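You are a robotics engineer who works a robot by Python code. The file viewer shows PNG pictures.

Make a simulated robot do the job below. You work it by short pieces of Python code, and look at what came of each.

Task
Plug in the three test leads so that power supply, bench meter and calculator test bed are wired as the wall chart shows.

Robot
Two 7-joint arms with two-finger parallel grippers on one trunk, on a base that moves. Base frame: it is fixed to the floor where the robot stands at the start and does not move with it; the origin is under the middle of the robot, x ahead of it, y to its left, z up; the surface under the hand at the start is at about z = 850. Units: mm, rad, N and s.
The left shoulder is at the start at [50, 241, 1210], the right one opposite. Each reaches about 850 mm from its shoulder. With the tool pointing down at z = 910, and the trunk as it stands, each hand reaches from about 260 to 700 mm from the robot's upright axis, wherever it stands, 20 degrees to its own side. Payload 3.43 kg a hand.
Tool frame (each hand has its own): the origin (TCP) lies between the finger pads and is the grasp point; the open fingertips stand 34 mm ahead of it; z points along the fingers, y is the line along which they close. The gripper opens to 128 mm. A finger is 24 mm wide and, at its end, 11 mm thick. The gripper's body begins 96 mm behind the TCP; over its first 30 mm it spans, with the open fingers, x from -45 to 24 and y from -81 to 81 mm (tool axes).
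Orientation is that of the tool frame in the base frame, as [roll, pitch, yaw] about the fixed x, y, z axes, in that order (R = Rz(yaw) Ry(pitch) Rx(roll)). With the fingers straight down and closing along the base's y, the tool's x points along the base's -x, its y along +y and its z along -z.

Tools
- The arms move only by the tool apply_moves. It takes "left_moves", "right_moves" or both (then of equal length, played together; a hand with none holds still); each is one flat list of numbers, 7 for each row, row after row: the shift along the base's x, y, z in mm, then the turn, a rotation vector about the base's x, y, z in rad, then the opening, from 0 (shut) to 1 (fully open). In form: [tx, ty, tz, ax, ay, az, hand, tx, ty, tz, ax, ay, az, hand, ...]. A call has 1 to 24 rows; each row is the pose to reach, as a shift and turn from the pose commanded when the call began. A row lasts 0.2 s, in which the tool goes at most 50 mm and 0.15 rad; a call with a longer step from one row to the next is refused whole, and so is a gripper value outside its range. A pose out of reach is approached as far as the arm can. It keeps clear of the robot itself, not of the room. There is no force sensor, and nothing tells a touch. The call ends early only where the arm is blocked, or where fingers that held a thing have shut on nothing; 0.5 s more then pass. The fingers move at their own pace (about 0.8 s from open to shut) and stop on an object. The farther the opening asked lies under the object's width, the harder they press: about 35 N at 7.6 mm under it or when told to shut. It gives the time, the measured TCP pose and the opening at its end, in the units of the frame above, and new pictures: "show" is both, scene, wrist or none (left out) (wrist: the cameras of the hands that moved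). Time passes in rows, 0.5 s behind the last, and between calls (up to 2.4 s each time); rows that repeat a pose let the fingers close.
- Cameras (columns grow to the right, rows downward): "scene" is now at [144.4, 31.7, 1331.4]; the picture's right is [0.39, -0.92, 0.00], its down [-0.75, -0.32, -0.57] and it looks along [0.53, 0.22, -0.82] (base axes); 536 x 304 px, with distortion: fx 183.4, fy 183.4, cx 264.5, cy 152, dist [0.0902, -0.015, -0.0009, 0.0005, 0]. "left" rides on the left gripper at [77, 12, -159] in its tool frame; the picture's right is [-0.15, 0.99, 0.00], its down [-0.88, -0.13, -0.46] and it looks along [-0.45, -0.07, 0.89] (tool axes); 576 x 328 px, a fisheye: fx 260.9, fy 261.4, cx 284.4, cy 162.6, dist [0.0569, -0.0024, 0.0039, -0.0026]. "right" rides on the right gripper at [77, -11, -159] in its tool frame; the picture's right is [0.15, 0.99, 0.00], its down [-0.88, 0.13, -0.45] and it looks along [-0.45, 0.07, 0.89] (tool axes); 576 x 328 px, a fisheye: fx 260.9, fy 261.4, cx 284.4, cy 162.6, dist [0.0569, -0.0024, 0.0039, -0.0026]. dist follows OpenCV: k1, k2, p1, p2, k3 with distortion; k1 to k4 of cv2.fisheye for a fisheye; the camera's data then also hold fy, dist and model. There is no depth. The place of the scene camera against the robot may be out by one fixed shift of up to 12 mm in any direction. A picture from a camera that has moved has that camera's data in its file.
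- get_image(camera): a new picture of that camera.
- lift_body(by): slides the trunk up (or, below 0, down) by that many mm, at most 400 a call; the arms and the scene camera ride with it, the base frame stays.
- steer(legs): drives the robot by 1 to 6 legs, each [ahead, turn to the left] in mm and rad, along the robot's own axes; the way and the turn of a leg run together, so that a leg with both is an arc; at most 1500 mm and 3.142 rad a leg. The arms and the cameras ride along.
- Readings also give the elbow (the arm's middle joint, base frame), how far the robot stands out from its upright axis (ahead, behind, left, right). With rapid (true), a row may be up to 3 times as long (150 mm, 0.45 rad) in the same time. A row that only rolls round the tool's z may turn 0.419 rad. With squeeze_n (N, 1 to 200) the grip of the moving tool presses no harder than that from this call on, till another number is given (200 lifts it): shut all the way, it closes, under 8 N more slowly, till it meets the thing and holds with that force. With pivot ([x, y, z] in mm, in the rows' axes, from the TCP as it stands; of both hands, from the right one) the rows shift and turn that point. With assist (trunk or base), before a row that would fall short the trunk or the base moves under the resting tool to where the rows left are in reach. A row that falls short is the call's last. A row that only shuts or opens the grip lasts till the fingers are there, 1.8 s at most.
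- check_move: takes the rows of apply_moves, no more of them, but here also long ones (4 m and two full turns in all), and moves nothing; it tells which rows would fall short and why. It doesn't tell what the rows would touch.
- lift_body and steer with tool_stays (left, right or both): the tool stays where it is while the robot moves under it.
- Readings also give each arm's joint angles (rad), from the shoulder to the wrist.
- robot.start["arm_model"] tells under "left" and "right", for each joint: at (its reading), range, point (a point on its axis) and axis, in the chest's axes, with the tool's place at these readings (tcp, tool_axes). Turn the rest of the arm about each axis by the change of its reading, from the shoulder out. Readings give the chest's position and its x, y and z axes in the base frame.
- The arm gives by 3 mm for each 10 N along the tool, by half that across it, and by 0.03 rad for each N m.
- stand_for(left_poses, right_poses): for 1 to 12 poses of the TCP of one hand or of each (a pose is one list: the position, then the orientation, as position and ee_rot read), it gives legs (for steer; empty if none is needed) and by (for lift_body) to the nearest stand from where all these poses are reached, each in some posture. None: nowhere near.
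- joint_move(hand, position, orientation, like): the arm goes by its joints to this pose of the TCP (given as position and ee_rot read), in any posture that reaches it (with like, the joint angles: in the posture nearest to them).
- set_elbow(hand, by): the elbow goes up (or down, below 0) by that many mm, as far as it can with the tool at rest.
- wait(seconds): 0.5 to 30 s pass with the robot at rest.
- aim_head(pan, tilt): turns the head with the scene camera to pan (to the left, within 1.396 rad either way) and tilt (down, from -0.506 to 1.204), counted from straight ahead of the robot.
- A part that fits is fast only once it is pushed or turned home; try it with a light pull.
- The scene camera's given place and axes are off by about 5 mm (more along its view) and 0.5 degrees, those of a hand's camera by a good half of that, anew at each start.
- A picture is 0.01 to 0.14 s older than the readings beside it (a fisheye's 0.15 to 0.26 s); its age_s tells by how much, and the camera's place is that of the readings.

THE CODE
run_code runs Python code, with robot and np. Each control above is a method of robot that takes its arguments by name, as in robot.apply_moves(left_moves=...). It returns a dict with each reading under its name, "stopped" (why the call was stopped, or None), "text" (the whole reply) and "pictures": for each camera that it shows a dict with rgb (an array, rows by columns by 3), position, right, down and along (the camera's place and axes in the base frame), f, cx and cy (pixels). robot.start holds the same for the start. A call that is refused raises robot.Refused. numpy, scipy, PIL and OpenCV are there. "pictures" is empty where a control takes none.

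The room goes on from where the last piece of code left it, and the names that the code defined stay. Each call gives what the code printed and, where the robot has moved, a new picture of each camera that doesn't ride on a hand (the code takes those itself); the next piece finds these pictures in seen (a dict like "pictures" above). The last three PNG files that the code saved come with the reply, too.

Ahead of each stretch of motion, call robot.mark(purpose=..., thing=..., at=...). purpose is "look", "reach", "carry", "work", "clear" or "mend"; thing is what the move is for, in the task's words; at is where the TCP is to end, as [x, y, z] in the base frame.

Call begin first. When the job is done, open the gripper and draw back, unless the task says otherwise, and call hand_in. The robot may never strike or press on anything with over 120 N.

Request:
begin()

```text
The code runs in /workdir/runs/start0.
clock: 0.0
left_position: [384.0, 214.5, 1228.0]
left_ee_rot: [3.141, 0.0, 3.141]
left_width: 128.0
left_joint angles: [2.126, 0.796, -1.445, 1.758, -1.056, 1.984, -2.044]
left_elbow: [246.4, 451.6, 1334.8]
right_position: [433.7, -69.2, 1150.2]
right_ee_rot: [3.141, 0.002, 3.141]
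right_width: 127.9
right_joint angles: [1.864, 0.38, -1.391, 1.588, -1.285, 1.845, -1.869]
right_elbow: [331.4, -337.1, 1298.9]
trunk travel left (down, up): [-381.0, 20.0]
robot x, y, heading: [-1.0, -0.1, 0.001]
stands out: [480.0, 280.0, 514.0, 401.0]
chest position: [0.5, -0.2, 1210.3]
chest axes: [[1.0, 0.0, 0.0], [0.0, 1.0, 0.0], [0.0, 0.0, 1.0]]
head pan, tilt: [0.403, 0.962]
at 0 s; pictures: scene
```

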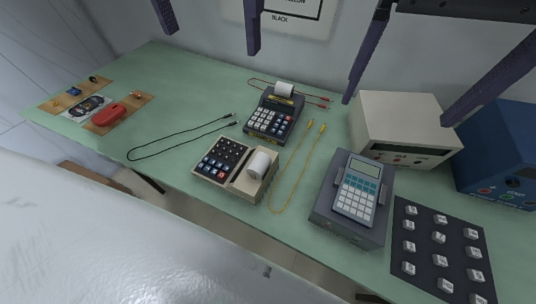

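```python
from PIL import Image
import cv2
def save(p,name,s=2):
    im=Image.fromarray(p['rgb']); im=im.resize((int(im.width*s),int(im.height*s)),Image.LANCZOS); im.save(name)
print(robot.start.keys())
for c in ['scene','left','right']:
    r=robot.get_image(camera=c)
    p=r['pictures'][c]
    print({k:v for k,v in p.items() if k!='rgb'})
    save(p,c+'.png',2.5)
print(robot.start['arm_model'])
```

```text
dict_keys(['stopped', 'text', 'clock', 'left_position', 'left_ee_rot', 'left_width', 'left_joint angles', 'left_elbow', 'right_position', 'right_ee_rot', 'right_width', 'right_joint angles', 'right_elbow', 'trunk travel left (down, up)', 'robot x, y, heading', 'stands out', 'chest position', 'chest axes', 'head pan, tilt', 'pictures', 'arm_model'])
{'position': array([ 144.4,   31.7, 1331.4]), 'right': array([ 0.3931, -0.9195,  0.    ]), 'down': array([-0.7545, -0.3226, -0.5716]), 'along': array([ 0.5256,  0.2247, -0.8205]), 'f': 183.4, 'cx': 264.5, 'cy': 152.0, 'fy': 183.4, 'dist': array([ 0.0902, -0.015 , -0.0009,  0.0005,  0.    ]), 'model': 'radial', 'age_s': 0.036}
{'position': array([ 307.8,  226.7, 1386.3]), 'right': array([ 0.1474,  0.9891, -0.0011]), 'down': array([ 0.8802, -0.1306,  0.4563]), 'along': array([ 0.4511, -0.0681, -0.8899]), 'f': 260.9, 'cx': 284.4, 'cy': 162.6, 'fy': 261.4, 'dist': array([ 0.0569, -0.0024,  0.0039, -0.0026]), 'model': 'fisheye', 'age_s': 0.214}
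{'position': array([ 358.3,  -80.2, 1307.1]), 'right': array([-1.457e-01,  9.894e-01,  9.000e-04]), 'down': array([0.8804, 0.1292, 0.4564]), 'along': array([ 0.4514,  0.0672, -0.8898]), 'f': 260.9, 'cx': 284.4, 'cy': 162.6, 'fy': 261.4, 'dist': array([ 0.0569, -0.0024,  0.0039, -0.0026]), 'model': 'fisheye', 'age_s': 0.189}
{'left': {'at': [2.12511, 0.7957, -1.44583, 1.75772, -1.05592, 1.98444, -2.04378], 'range': [[-1.15192, 2.96706], [-0.40143, 2.56563], [-2.56563, 2.56563], [0.03491, 2.51327], [-2.86234, 2.86234], [-2.00713, 2.00713], [-3.00197, 3.00197]], 'point': [[50.0, 176.7, 0.0], [50.0, 241.1, 0.0], [105.3, 307.6, 34.2], [245.2, 448.7, 123.7], [298.9, 381.9, 171.4], [384.1, 215.7, 253.4], [384.1, 215.7, 198.4]], 'axis': [[0.0, -1.0, 0.0], [-0.5263, 0.0, 0.8503], [-0.595, -0.7144, -0.3683], [0.5979, -0.0872, -0.7968], [-0.4172, 0.815, -0.4022], [0.8901, 0.4557, 0.0], [-0.0001, 0.0002, 1.0]], 'slides': [False, False, False, False, False, False, False], 'tcp': [384.1, 215.6, 17.4], 'tool_axes': [[-1.0, -0.0002, -0.0001], [-0.0002, 1.0, -0.0002], [0.0001, -0.0002, -1.0]]}, 'right': {'at': [1.86384, 0.38118, -1.39103, 1.58738, -1.28386, 1.84534, -1.87012], 'range': [[-1.15192, 2.96706], [-0.40143, 2.56563], [-2.56563, 2.56563], [0.03491, 2.51327], [-2.86234, 2.86234], [-2.00713, 2.00713], [-3.00197, 3.00197]], 'point': [[50.0, -176.8, 0.0], [50.0, -241.2, 0.0], [132.6, -275.7, 24.9], [331.5, -338.2, 88.7], [376.6, -257.1, 120.3], [434.5, -69.5, 175.9], [434.5, -69.4, 120.9]], 'axis': [[0.0, -1.0, 0.0], [0.2889, 0.0, -0.9573], [0.8887, -0.3719, 0.2682], [-0.348, -0.1661, 0.9227], [0.2838, 0.9193, 0.2725], [-0.9555, 0.2951, -0.0005], [0.0009, 0.0013, -1.0]], 'slides': [False, False, False, False, False, False, False], 'tcp': [434.7, -69.2, -60.1], 'tool_axes': [[-1.0,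 0.0004, -0.0009], [0.0004, 1.0, 0.0013], [0.0009, 0.0013, -1.0]]}}
at 0 s; pictures: scene.png, left.png, right.png
```

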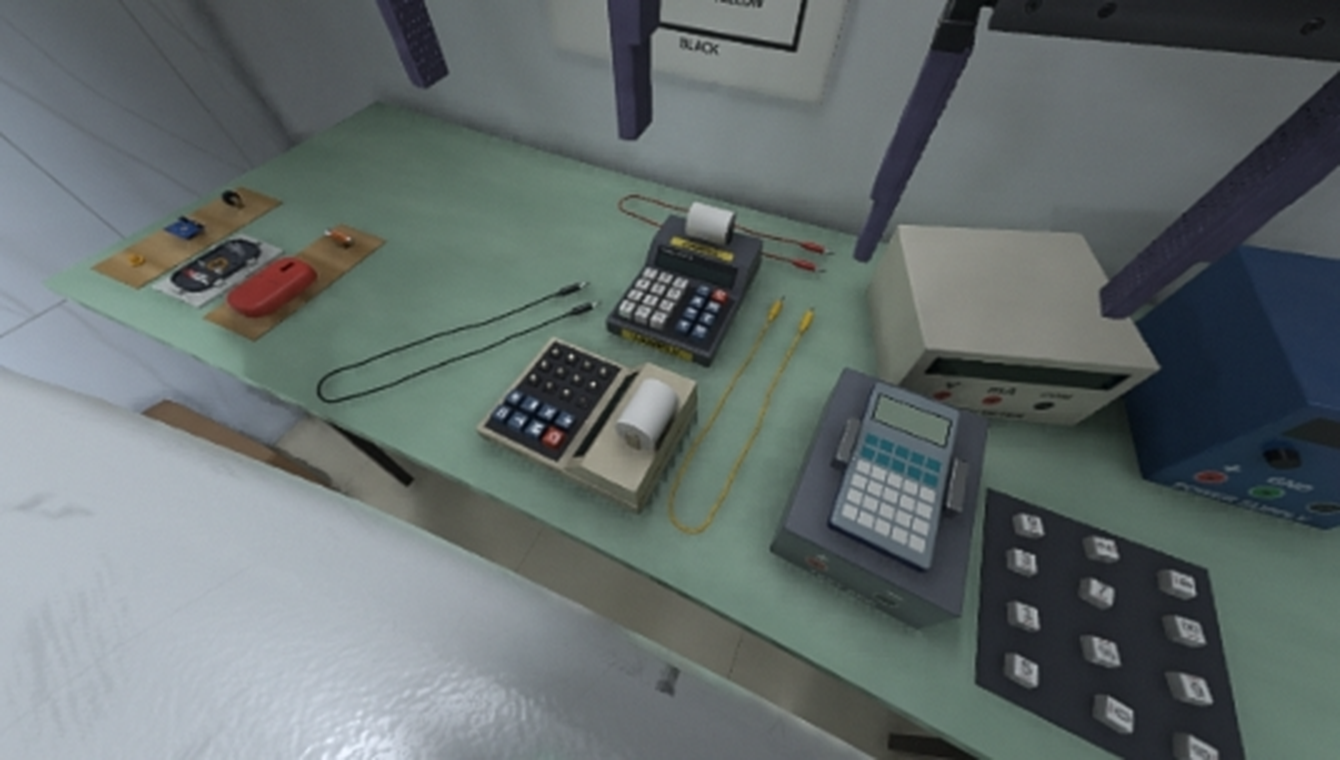

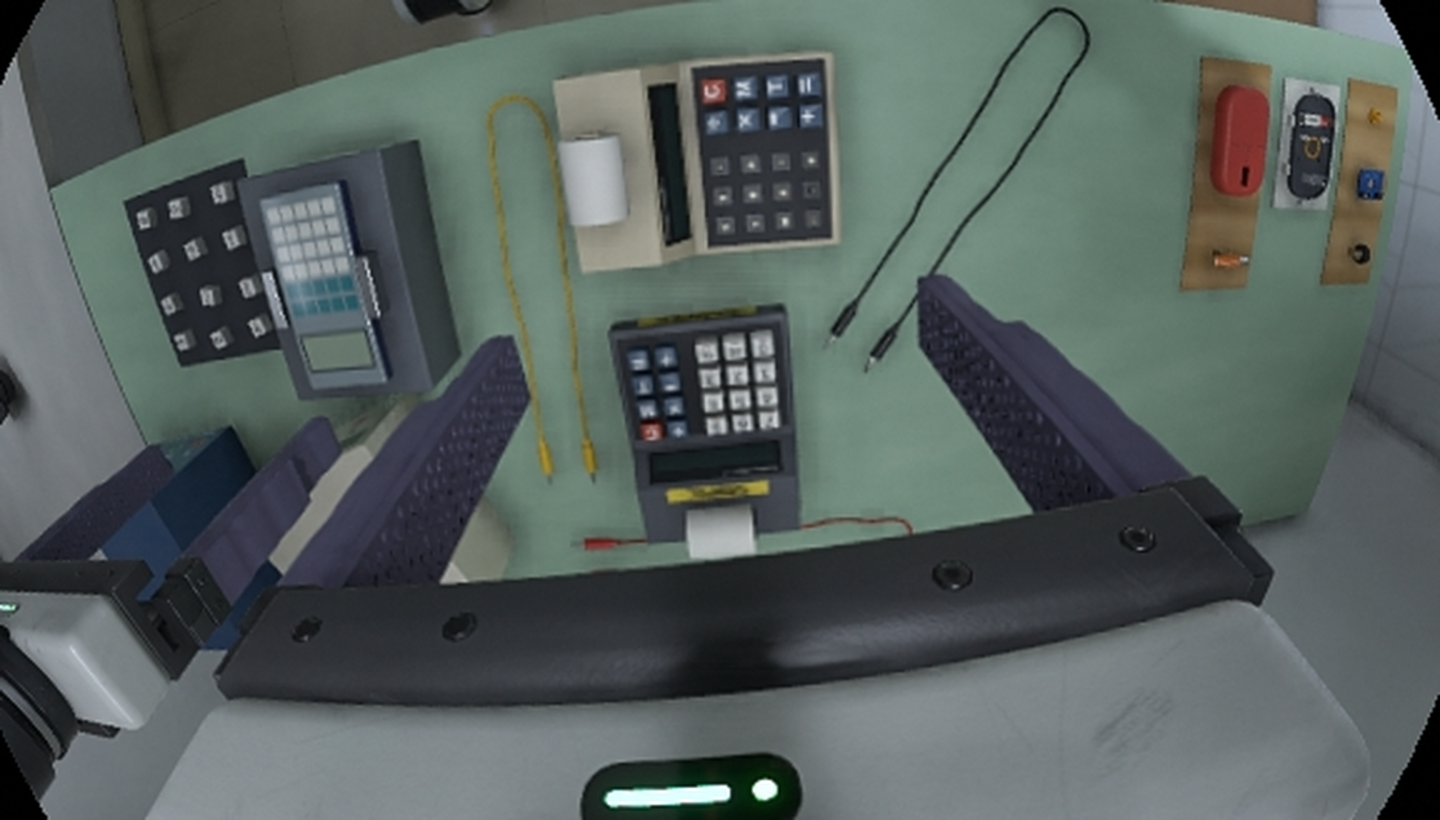

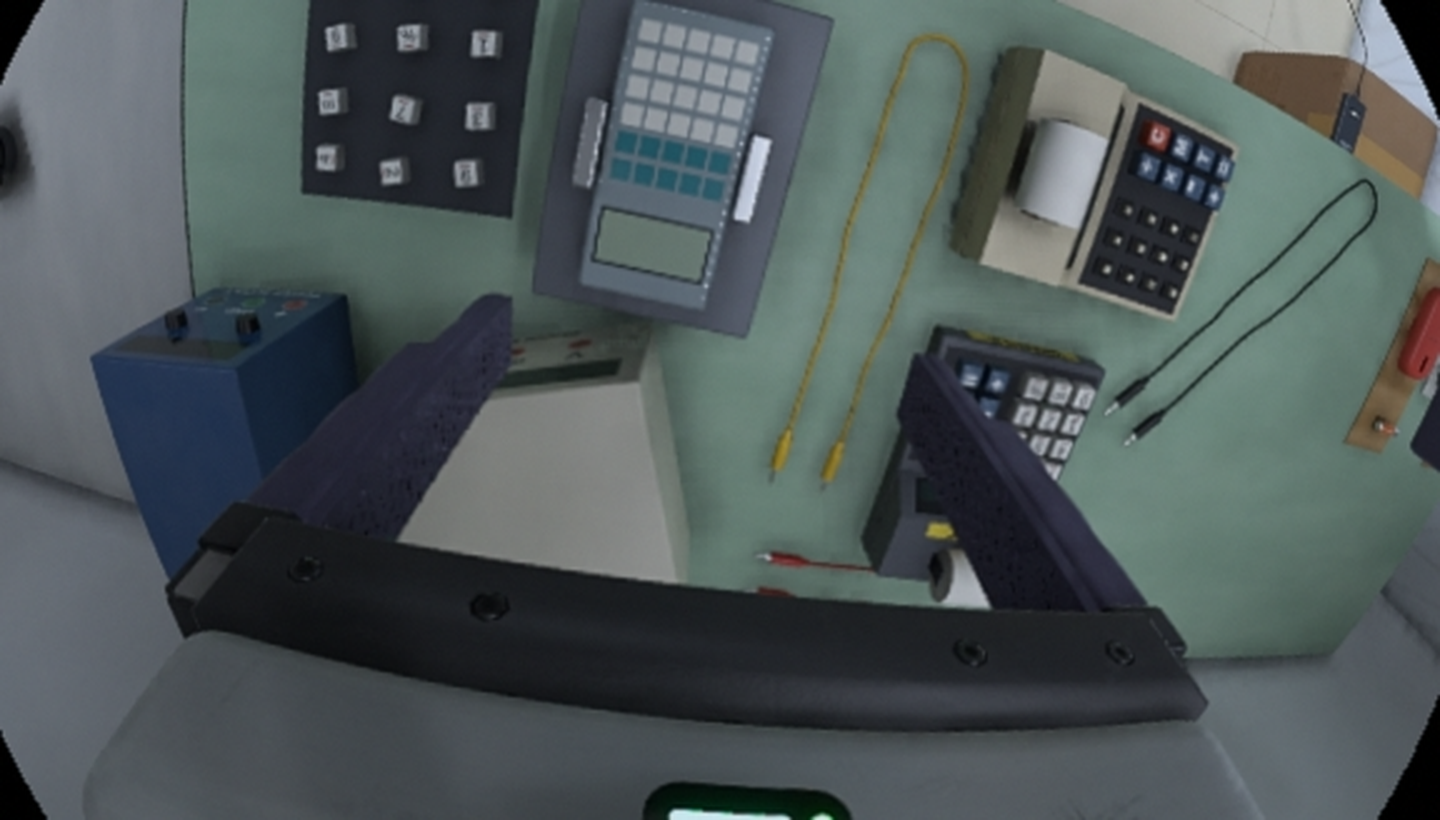

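```python
P0={c:robot.get_image(camera=c)['pictures'][c] for c in ['scene','left','right']}
robot.mark(purpose='look',thing='wall chart',at=[433.7,-69.2,1150.2])
r=robot.aim_head(pan=0.3,tilt=0.3)
p=r['pictures']['scene']; Pchart=p
print({k:v for k,v in p.items() if k!='rgb'})
save(p,'chart.png',3)
```

```text
{'position': array([ 173.4,   32. , 1396.1]), 'right': array([ 0.2964, -0.9551,  0.    ]), 'down': array([-0.2849, -0.0884, -0.9545]), 'along': array([ 0.9116,  0.2829, -0.2983]), 'f': 183.4, 'cx': 264.5, 'cy': 152.0, 'fy': 183.4, 'dist': array([ 0.0902, -0.015 , -0.0009,  0.0005,  0.    ]), 'model': 'radial', 'age_s': 0.013}
at 1 s; pictures: scene, chart.png
```

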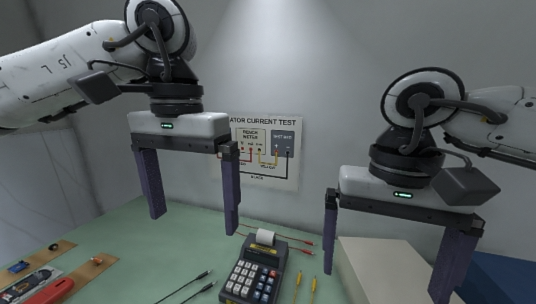

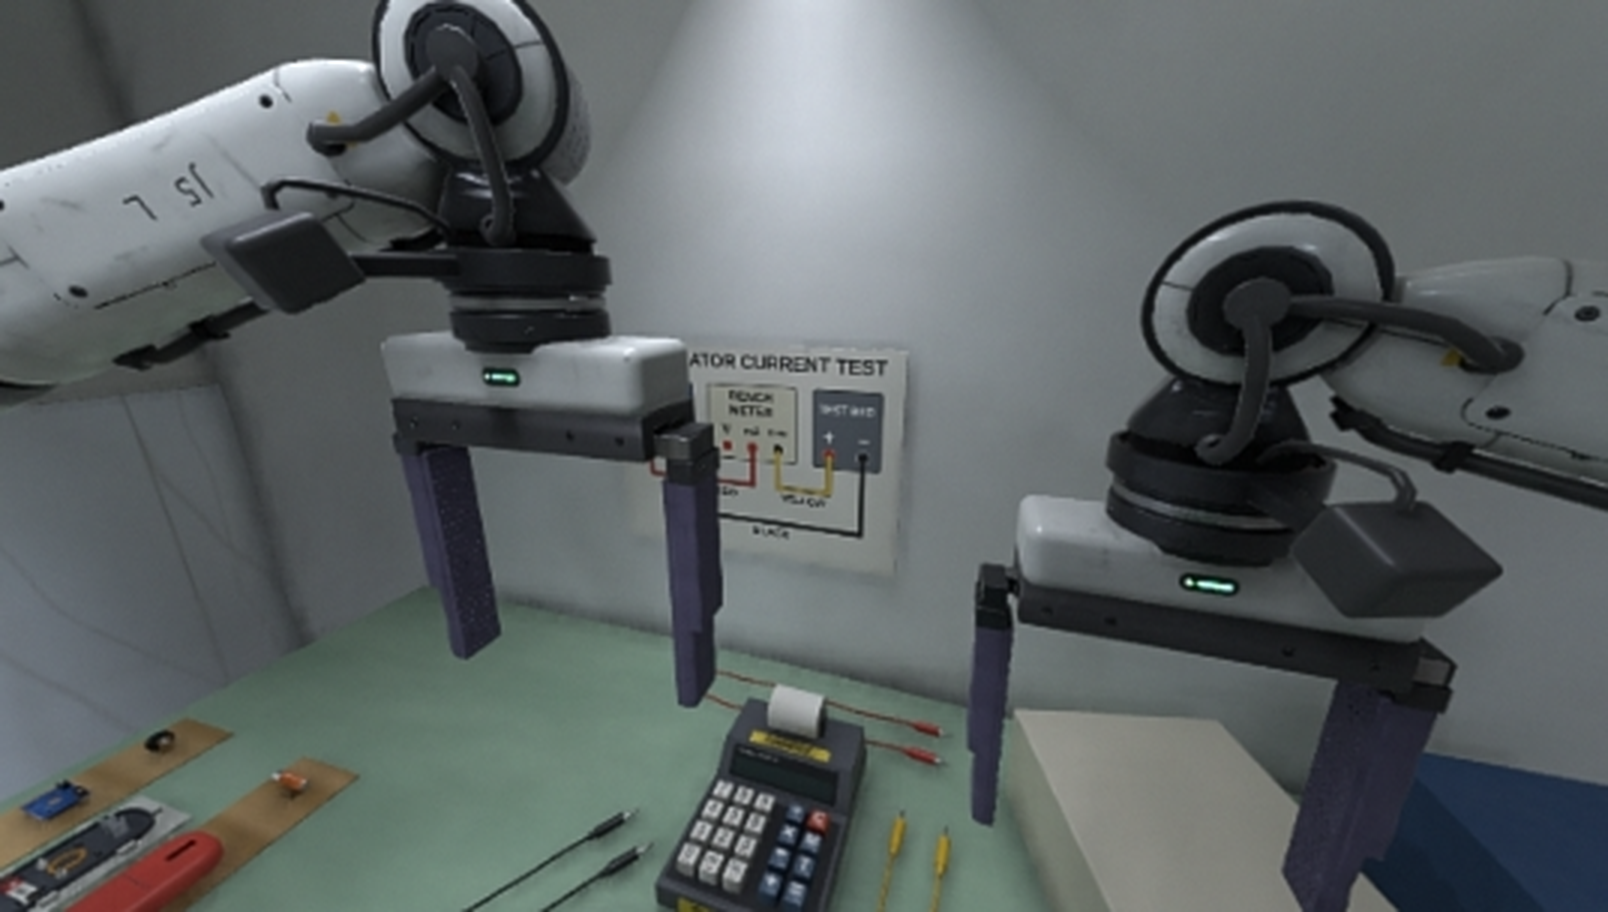

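```python
def crop(p,name,x0,y0,x1,y1,s=8):
    im=Image.fromarray(p['rgb'][y0:y1,x0:x1]); im=im.resize((im.width*s,im.height*s),Image.BICUBIC); im.save(name)
crop(Pchart,'chartc.png',200,105,310,200,10)
robot.mark(purpose='look',thing='power supply, bench meter and test bed',at=[433.7,-69.2,1150.2])
r=robot.aim_head(pan=-0.5,tilt=0.85)
p=r['pictures']['scene']; P1=p
print({k:v for k,v in p.items() if k!='rgb'})
save(p,'s.png',3)
```

```text
{'position': array([ 147.6,  -42.5, 1340.9]), 'right': array([-0.4796, -0.8775,  0.    ]), 'down': array([-0.6594,  0.3604, -0.6598]), 'along': array([ 0.579 , -0.3164, -0.7514]), 'f': 183.4, 'cx': 264.5, 'cy': 152.0, 'fy': 183.4, 'dist': array([ 0.0902, -0.015 , -0.0009,  0.0005,  0.    ]), 'model': 'radial', 'age_s': 0.013}
at 3 s; pictures: scene, chartc.png, s.png
```

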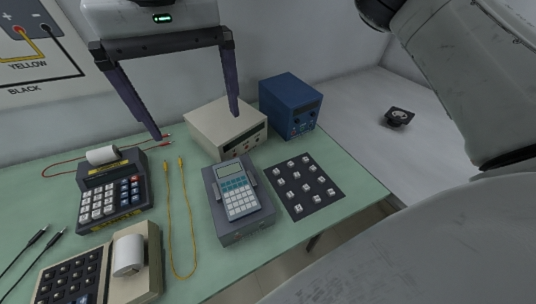

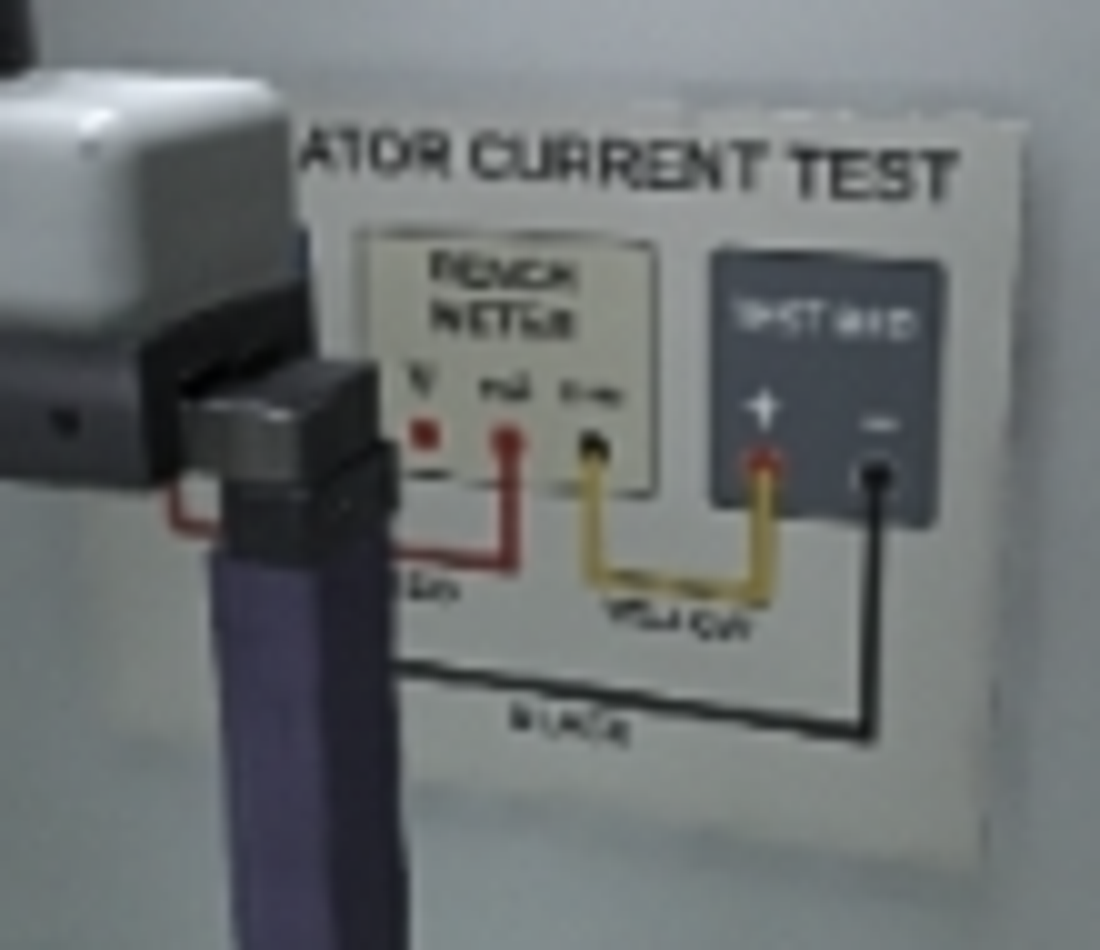

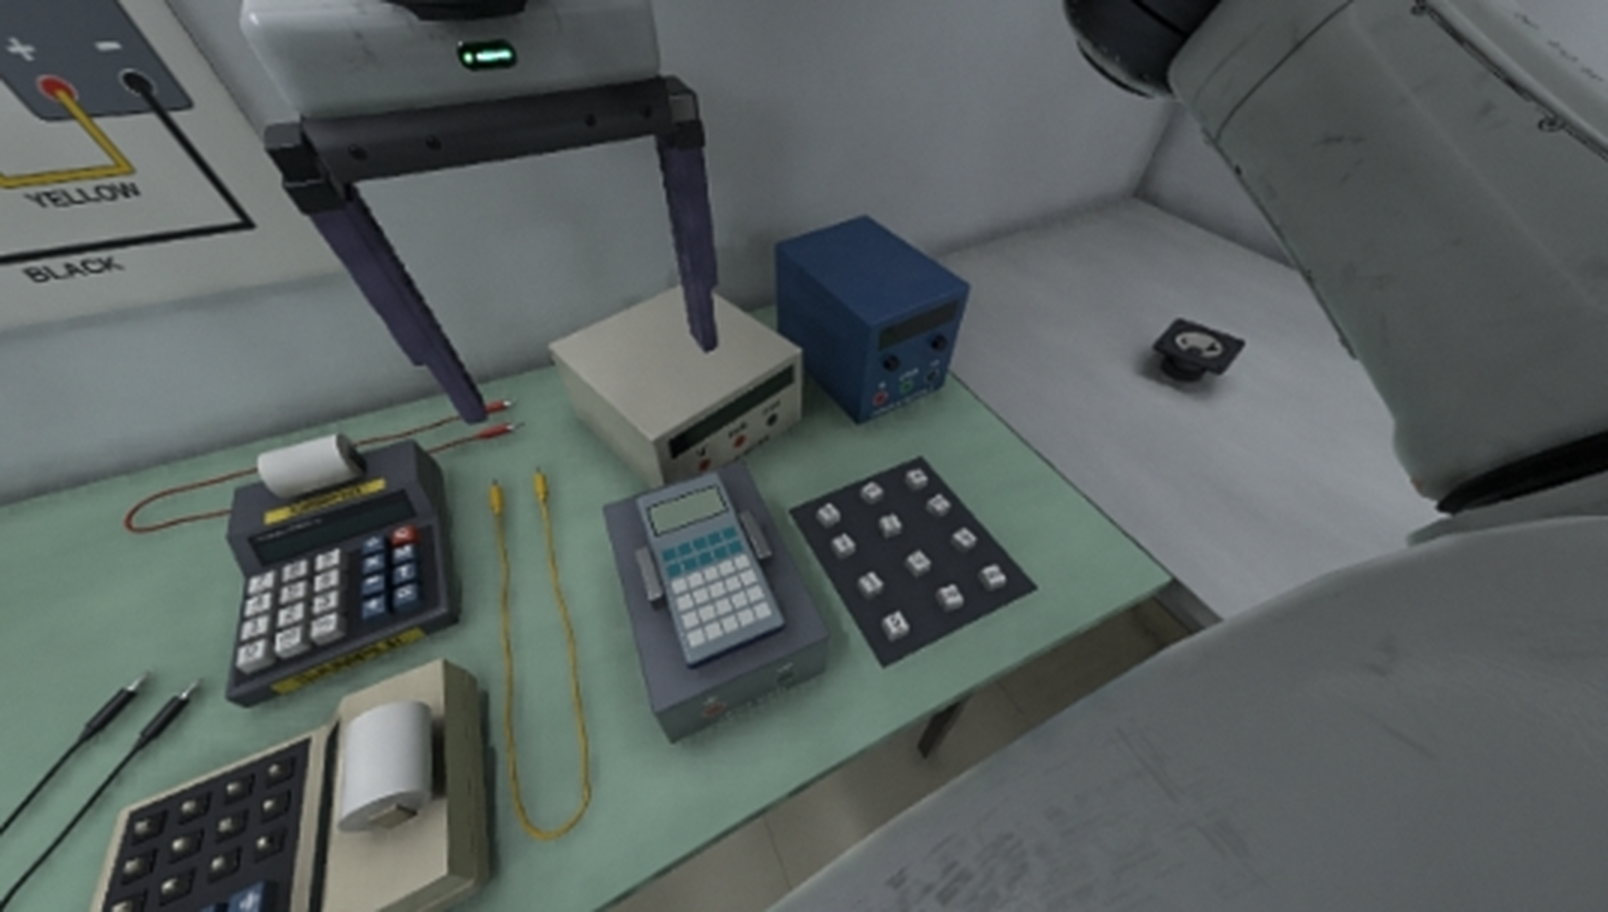

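```python
from scipy.spatial.transform import Rotation as Rot
from scipy.optimize import least_squares
np.set_printoptions(precision=2,suppress=True,linewidth=150)
def camR(p): return np.stack([p['right'],p['down'],p['along']],1)
def Kof(p): return np.array([[p['f'],0,p['cx']],[0,p.get('fy',p['f']),p['cy']],[0,0,1.]])
def ray(p,u,v):
    pt=np.array([[[u,v]]],float)
    if p['model']=='fisheye': n=cv2.fisheye.undistortPoints(pt,Kof(p),np.array(p['dist'],float))[0,0]
    else: n=cv2.undistortPointsIter(pt,Kof(p),np.array(p['dist'],float),None,None,(3,100,1e-9))[0,0]
    d=camR(p)@np.array([n[0],n[1],1.]); return np.array(p['position'],float),d/np.linalg.norm(d)
def proj(p,X):
    X=np.atleast_2d(np.array(X,float)); c=(X-p['position'])@camR(p)
    k=p['dist']
    if p['model']=='fisheye':
        r=np.hypot(c[:,0],c[:,1]); th=np.arctan2(r,c[:,2]); td=th*(1+k[0]*th**2+k[1]*th**4+k[2]*th**6+k[3]*th**8)
        x=c[:,0]/np.maximum(r,1e-9)*td; y=c[:,1]/np.maximum(r,1e-9)*td
    else:
        a=c[:,0]/c[:,2]; b=c[:,1]/c[:,2]; r2=a*a+b*b; s=1+k[0]*r2+k[1]*r2**2+k[4]*r2**3
        x=a*s+2*k[2]*a*b+k[3]*(r2+2*a*a); y=b*s+k[2]*(r2+2*b*b)+2*k[3]*a*b
        bad=(c[:,2]<=0)|(r2>4); x[bad]=1e3;y[bad]=1e3
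    return np.stack([p['f']*x+p['cx'],p.get('fy',p['f'])*y+p['cy']],1)
def onz(p,u,v,z):
    o,d=ray(p,u,v); return o+d*(z-o[2])/d[2]
def tri(*obs):
    A=np.zeros((3,3));b=np.zeros(3);L=[]
    for p,u,v in obs:
        o,d=ray(p,u,v); M=np.eye(3)-np.outer(d,d); A+=M;b+=M@o;L.append((o,M))
    X=np.linalg.solve(A,b); return X,[round(float(np.linalg.norm(M@(X-o))),1) for o,M in L]
def ortho(p,z,xr=(150,850),yr=(-600,700),s=1.0,grid=True):
    xs=np.arange(xr[1],xr[0],-1/s); ys=np.arange(yr[1],yr[0],-1/s)
    Y,X=np.meshgrid(ys,xs); uv=proj(p,np.stack([X.ravel(),Y.ravel(),np.full(X.size,z)],1)).astype(np.float32)
    im=cv2.remap(p['rgb'],uv[:,0].reshape(X.shape),uv[:,1].reshape(X.shape),cv2.INTER_CUBIC).copy()
    if grid:
        for x in range(int(np.ceil(xr[0]/100))*100,xr[1],100):
            v=int((xr[1]-x)*s); cv2.line(im,(0,v),(im.shape[1],v),(255,255,255),1); cv2.putText(im,str(x),(2,v-2),0,0.45,(255,255,0),1)
        for y in range(int(np.ceil(yr[0]/100))*100,yr[1],100):
            u=int((yr[1]-y)*s); cv2.line(im,(u,0),(u,im.shape[0]),(255,255,255),1); cv2.putText(im,str(y),(u+2,12),0,0.45,(255,255,0),1)
    return im
S0,L0,R0=P0['scene'],P0['left'],P0['right']
f=lambda u,v,s:((u+.5)/s-.5,(v+.5)/s-.5)
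print('yellow R',tri((S0,*f(808,320,2.5)),(L0,*f(545,458,2.5)),(R0,*f(782,451,2.5)),(P1,*f(541,487,3))))
print('yellow L',tri((S0,*f(776,309,2.5)),(L0,*f(589,458,2.5)),(R0,*f(833,461,2.5)),(P1,*f(496,499,3))))
print('red near',tri((S0,*f(805,266,2.5)),(L0,*f(600,544,2.5)),(R0,*f(789,559,2.5)),(P1,*f(494,431,3))))
print('black a',tri((S0,*f(582,309,2.5)),(L0,*f(843,321,2.5)),(R0,*f(1131,393,2.5)),(P1,*f(167,714,3))))
print('black b',tri((S0,*f(569,290,2.5)),(L0,*f(883,344,2.5)),(R0,*f(1149,424,2.5)),(P1,*f(111,708,3))))
Image.fromarray(ortho(S0,850,s=1.2)).save('o1.png');Image.fromarray(ortho(P1,850,s=1.2)).save('o2.png');Image.fromarray(ortho(R0,850,s=1.2)).save('o3.png')
```

```text
yellow R (array([611.31,  17.28, 861.57]), [3.2, 6.2, 4.3, 1.4])
yellow L (array([616.19,  61.2 , 861.25]), [2.7, 5.0, 4.0, 1.5])
red near (array([721.93,  46.15, 859.68]), [0.6, 5.1, 3.9, 2.3])
black a (array([515.59, 310.47, 859.09]), [1.7, 6.1, 3.8, 3.0])
black b (array([541.41, 345.35, 859.27]), [1.9, 5.7, 3.8, 3.0])
at 3 s; pictures: o1.png, o2.png, o3.png
```

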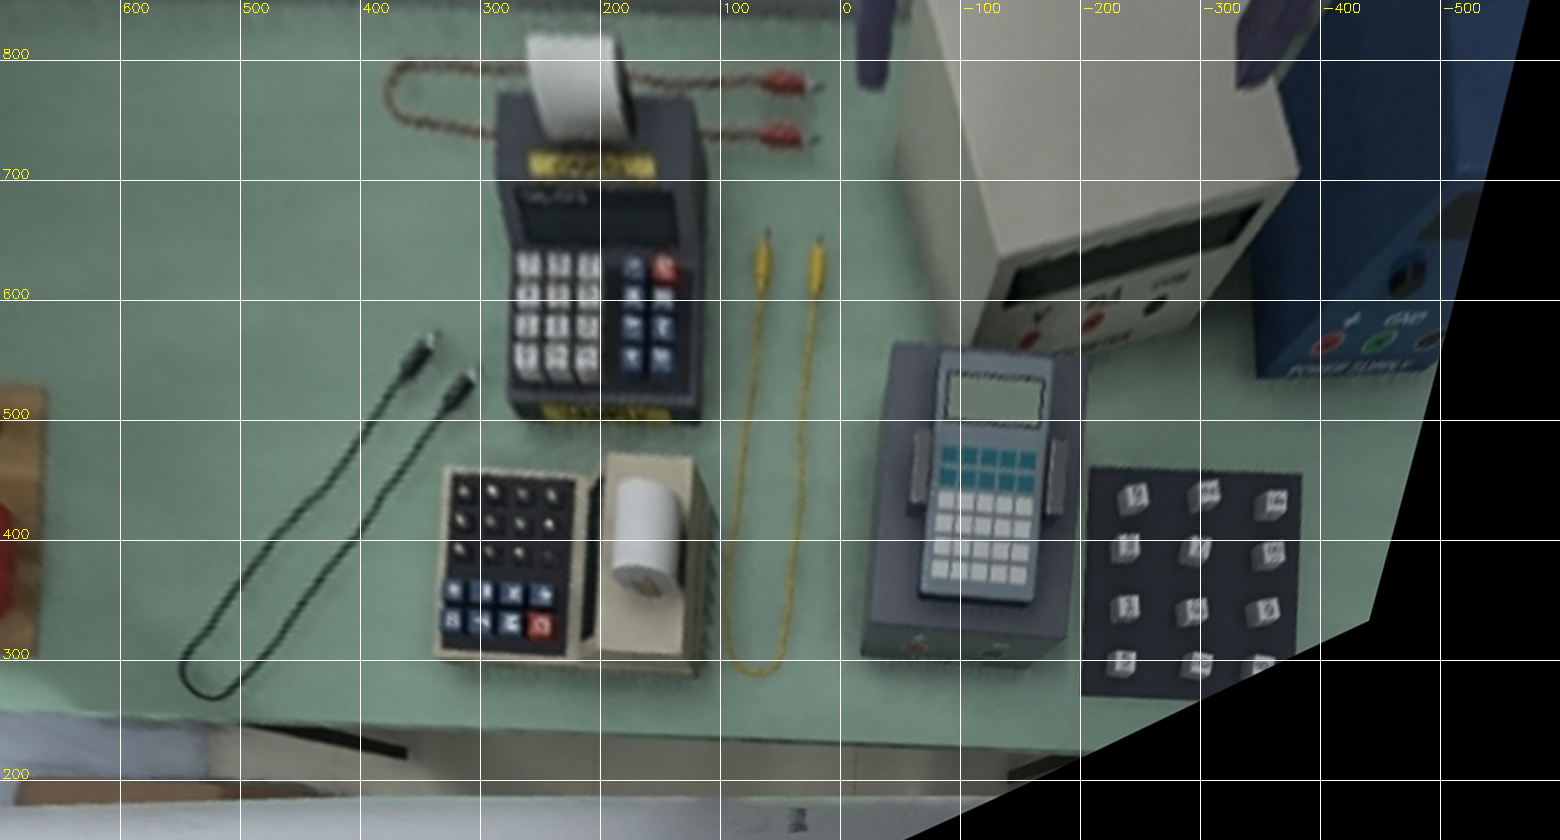

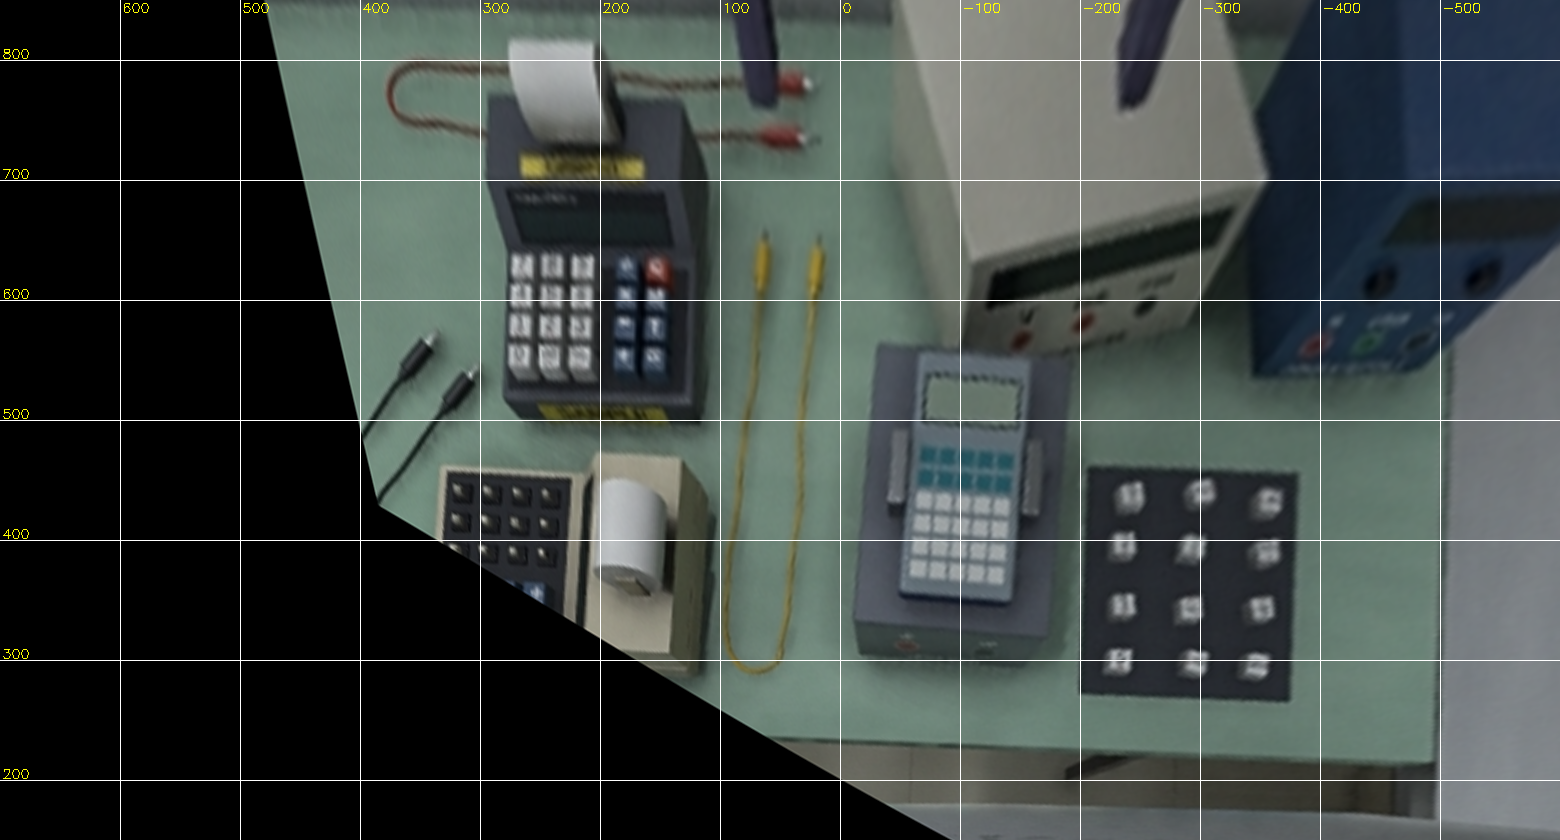

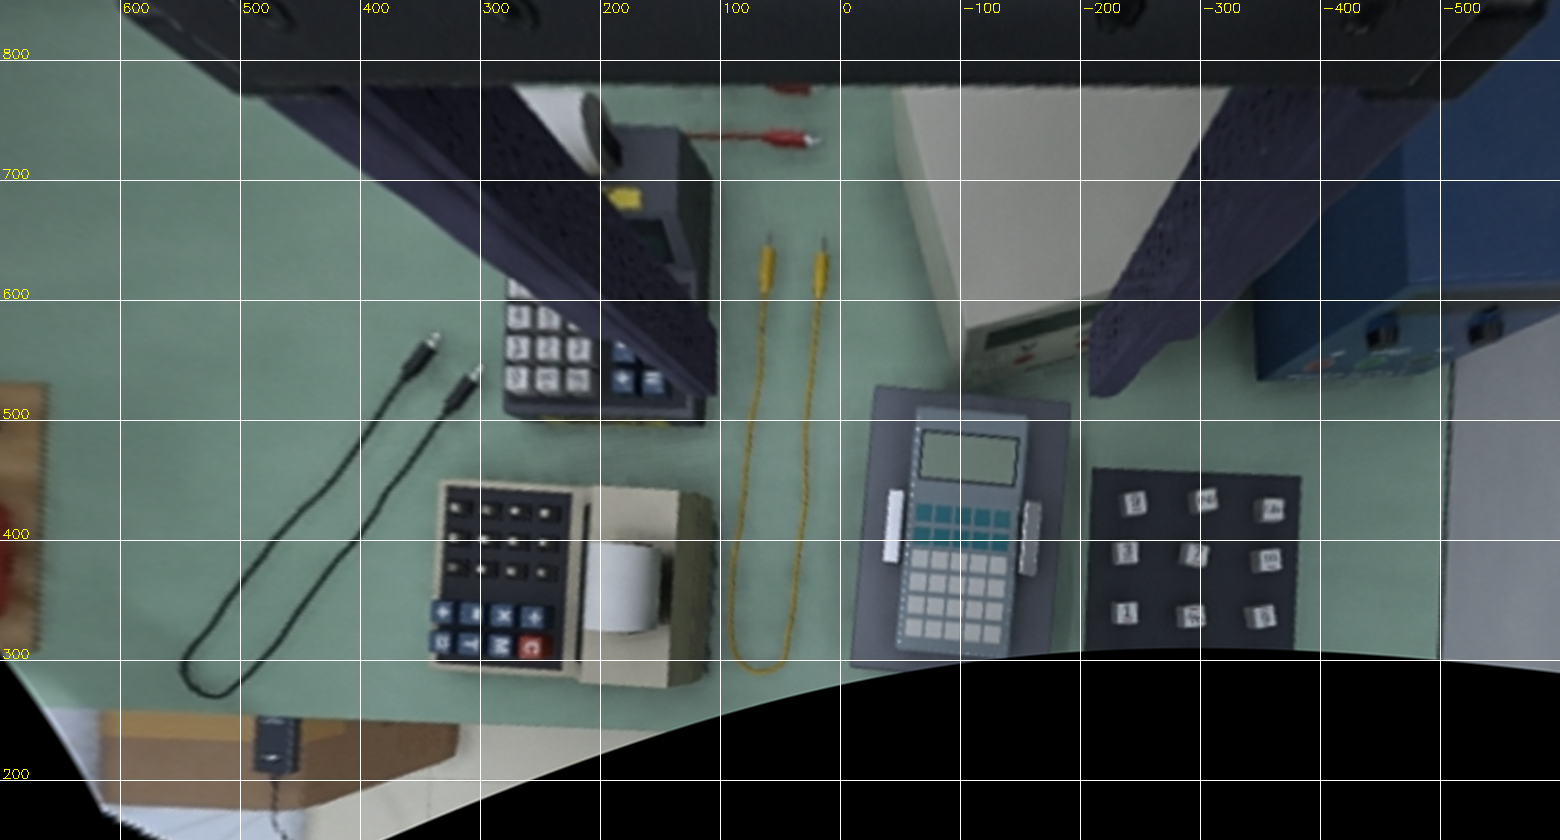

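```python
def cropg(p,x0,y0,x1,y1,s=10,marks=None,step=10,gain=1.0):
    a=np.clip(p['rgb'][y0:y1,x0:x1].astype(float)*gain,0,255).astype(np.uint8)
    im=cv2.resize(a,None,fx=s,fy=s,interpolation=cv2.INTER_CUBIC)
    for x in range(int(np.ceil(x0/step))*step,x1,step):
        u=int((x-x0+.5)*s); cv2.line(im,(u,0),(u,8),(255,255,0),1); cv2.putText(im,str(x),(u-12,22),0,0.4,(255,255,0),1)
    for y in range(int(np.ceil(y0/step))*step,y1,step):
        v=int((y-y0+.5)*s); cv2.line(im,(0,v),(8,v),(255,255,0),1); cv2.putText(im,str(y),(10,v+4),0,0.4,(255,255,0),1)
    if marks is not None:
        for m in marks:
            cv2.drawMarker(im,(int(round((m[0]-x0+.5)*s)),int(round((m[1]-y0+.5)*s))),(0,255,255),cv2.MARKER_CROSS,9,1)
    return im
def sv(im,name): Image.fromarray(im).save(name)
sv(cropg(S0,340,80,536,220,8,gain=1.4),'a.png')
sv(cropg(P1,175,65,335,175,9,gain=1.4),'b.png')
sv(cropg(R0,25,100,285,200,6,gain=1.4),'c.png')
```

```text
at 3 s; pictures: a.png, b.png, c.png
```

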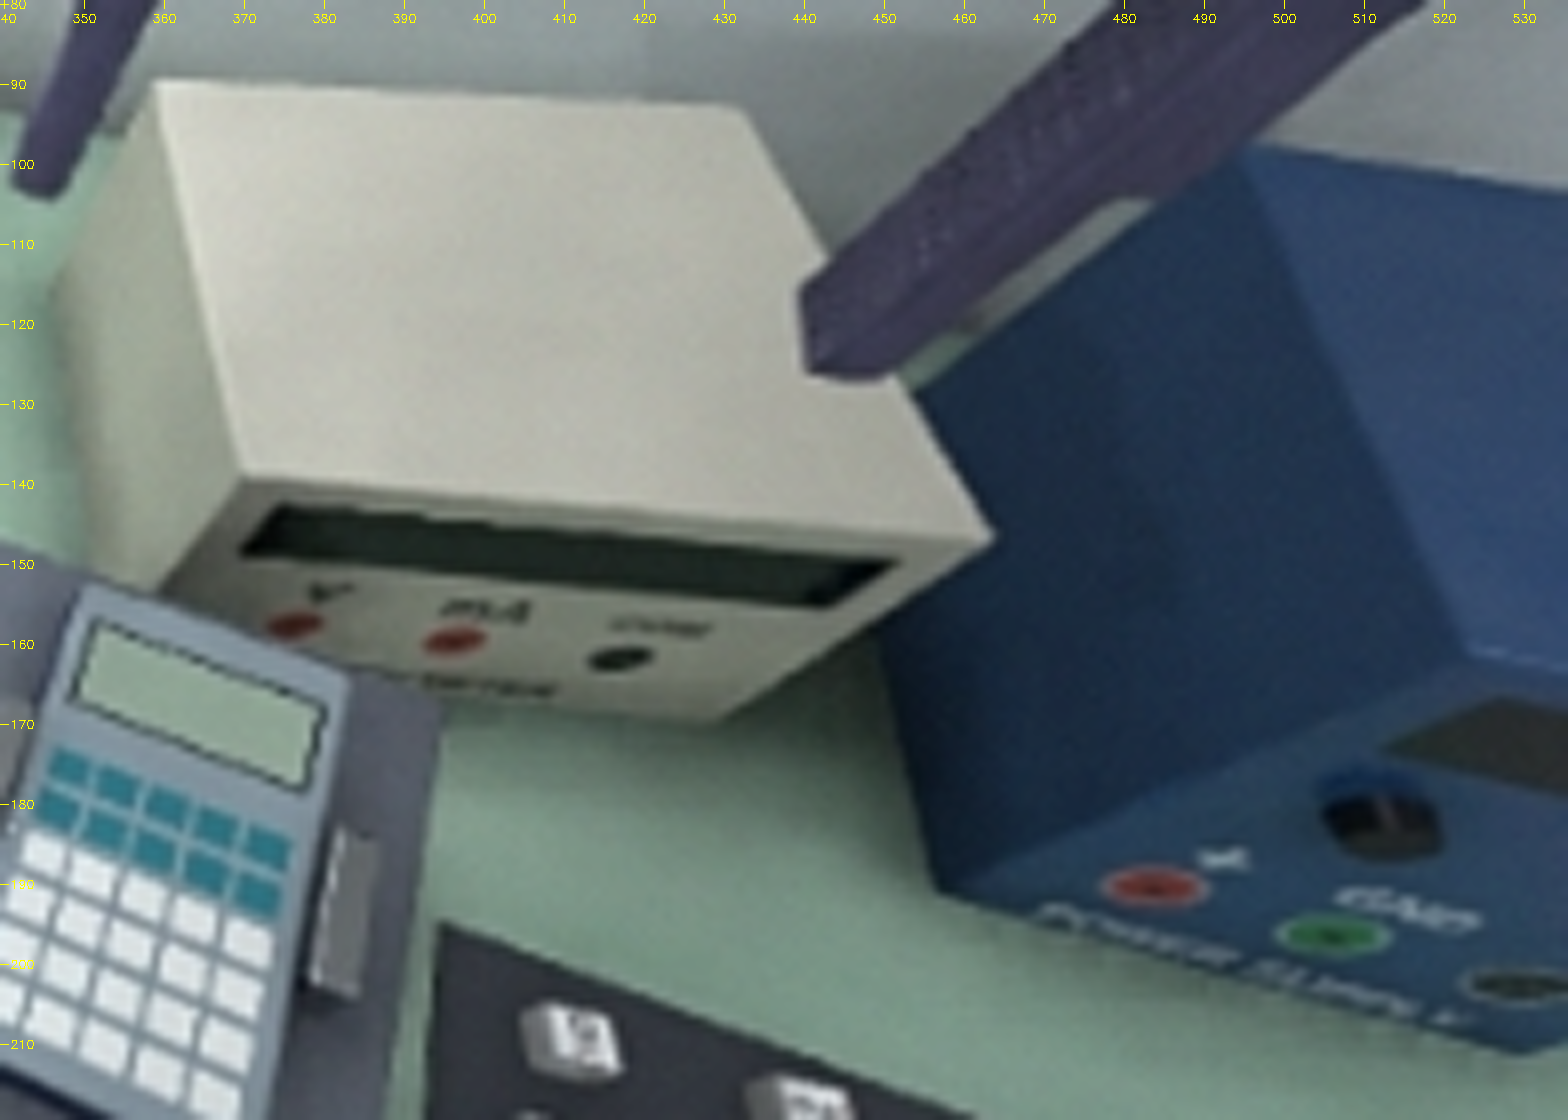

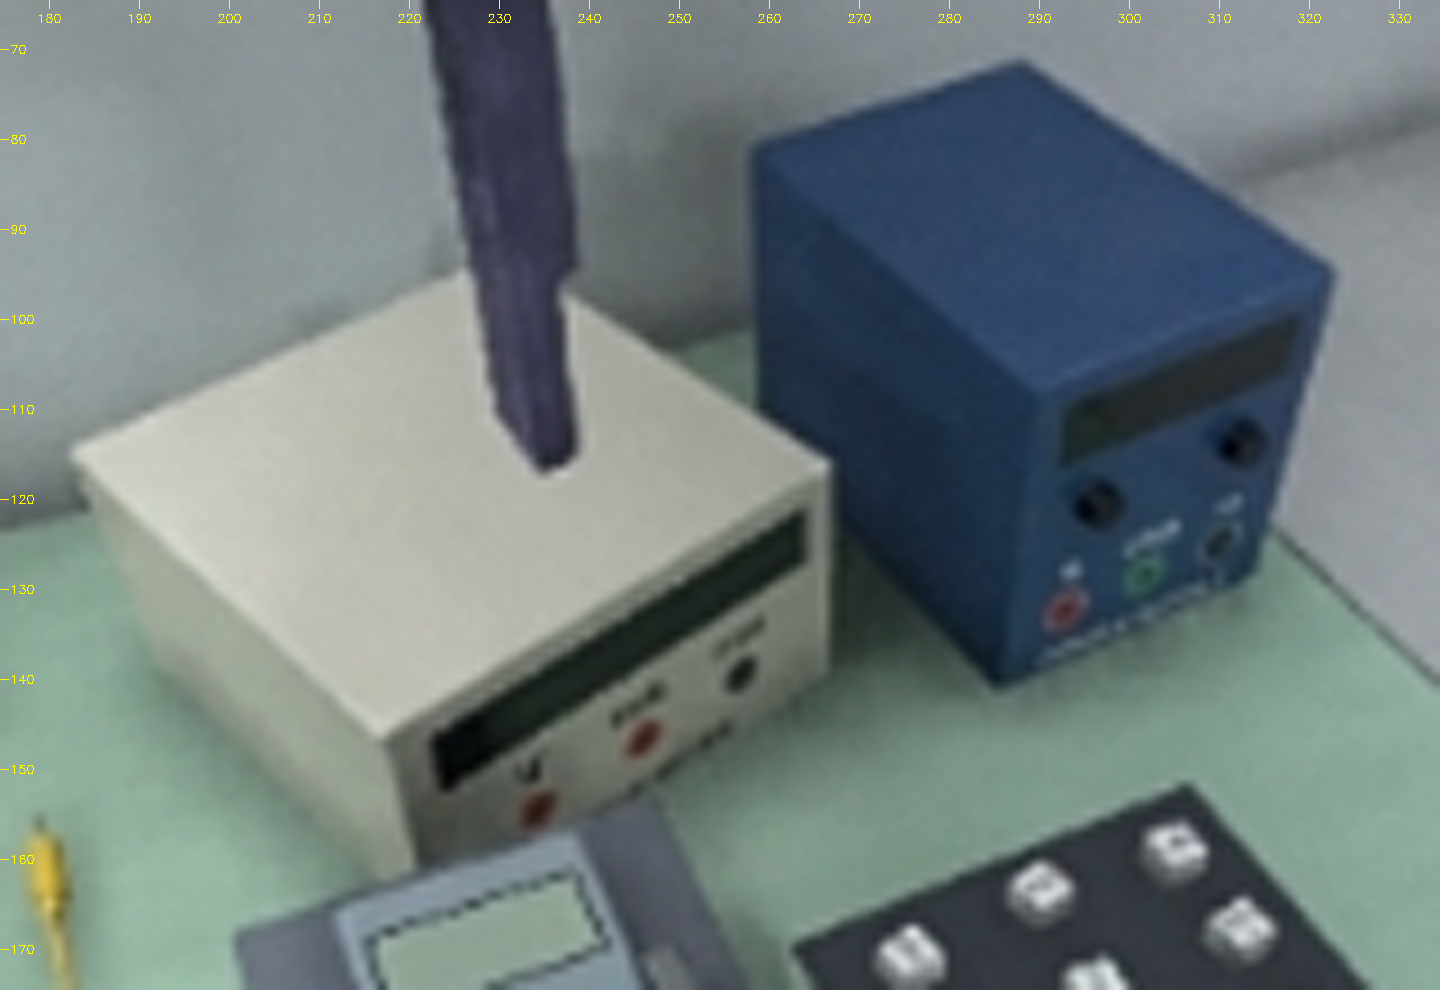

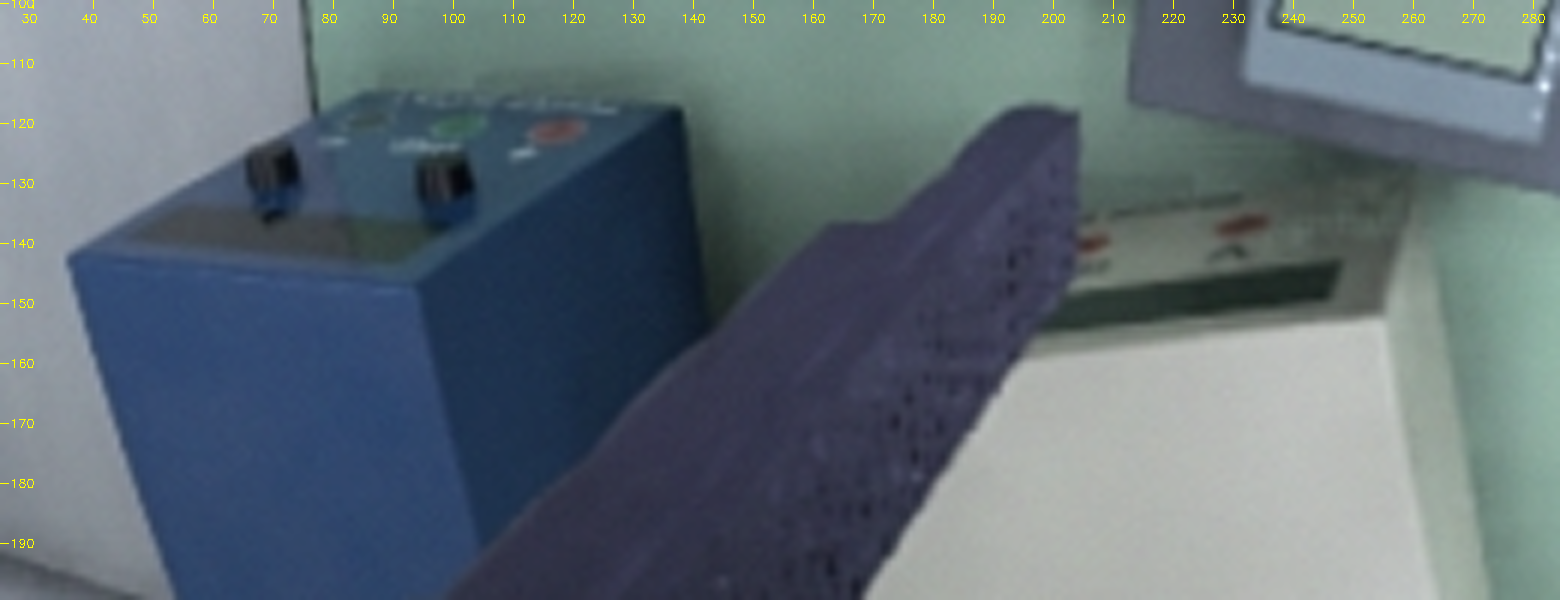

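```python
def cp(x0,y0,s): return lambda u,v:(x0+(u+.5)/s-.5,y0+(v+.5)/s-.5)
a=cp(340,80,8);b=cp(175,65,9);c=cp(25,100,6)
obs={
'mTL':[(S0,*a(243,478)),(P1,*b(384,738)),(R0,*c(1385,316))],
'mTR':[(S0,*a(996,538)),(P1,*b(832,463))],
'mBR':[(S0,*a(712,725)),(P1,*b(830,672))],
'V':[(S0,*a(296,626)),(P1,*b(539,808)),(R0,*c(1242,224))],
'mA':[(S0,*a(455,641)),(P1,*b(644,739))],
'COM':[(S0,*a(619,659)),(P1,*b(740,674))],
'p+':[(S0,*a(1154,887)),(P1,*b(1065,610)),(R0,*c(557,131))],
'pG':[(S0,*a(1333,935)),(P1,*b(1145,574)),(R0,*c(458,126))],
'p-':[(S0,*a(1520,985)),(P1,*b(1220,542)),(R0,*c(368,122))],
'pBL':[(S0,*a(938,889)),(P1,*b(1000,689)),(R0,*c(683,108))],
'pBR':[(S0,*a(1525,1056)),(P1,*b(1256,576)),(R0,*c(366,91))],
'pTL':[(S0,*a(1466,655)),(P1,*b(1040,393)),(R0,*c(416,284))],
'pTR':[(P1,*b(1337,270)),(R0,*c(66,258))],
'knobL':[(S0,*a(1383,820)),(P1,*b(1098,503)),(R0,*c(445,176))],
'other':[(P1,*f(1198,350,3)),(R0,*f(-5,155,2.5))],
}
for k,o in obs.items(): print(k,*tri(*o))
sv(cropg(S0,300,140,420,260,9,gain=1.4),'a.png')
sv(cropg(P1,195,145,290,255,10,gain=1.4),'b.png')
sv(np.hstack([cropg(R0,290,160,350,245,12,gain=1.2),cropg(L0,205,160,265,245,12,gain=1.2)]),'c.png')
```

```text
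mTL [525.89 -97.21 956.49] [0.5, 1.2, 1.7]
mTR [ 567.88 -281.24  968.44] [0.4, 0.4]
mBR [ 569.01 -282.63  860.  ] [0.4, 0.4]
V [ 536.59 -145.15  884.6 ] [0.7, 1.7, 2.3]
mA [ 543.03 -188.75  892.73] [0.1, 0.1]
COM [ 552.88 -233.97  896.11] [0.4, 0.4]
p+ [ 529.47 -369.46  889.6 ] [0.5, 1.7, 1.3]
pG [ 531.41 -409.46  889.59] [0.5, 1.2, 0.9]
p- [ 533.24 -448.75  889.32] [0.9, 1.4, 0.6]
pBL [ 530.14 -341.44  857.51] [0.3, 1.0, 0.8]
pBR [ 534.73 -476.44  857.91] [1.7, 1.4, 0.6]
pTL [ 527.75 -340.47 1002.92] [0.4, 0.5, 0.9]
pTR [ 534.42 -473.41 1005.27] [0.5, 0.5]
knobL [ 522.84 -370.4   947.71] [0.1, 1.0, 1.0]
other [ 415.24 -767.83  871.92] [10.6, 10.6]
at 3 s; pictures: a.png, b.png, c.png
```

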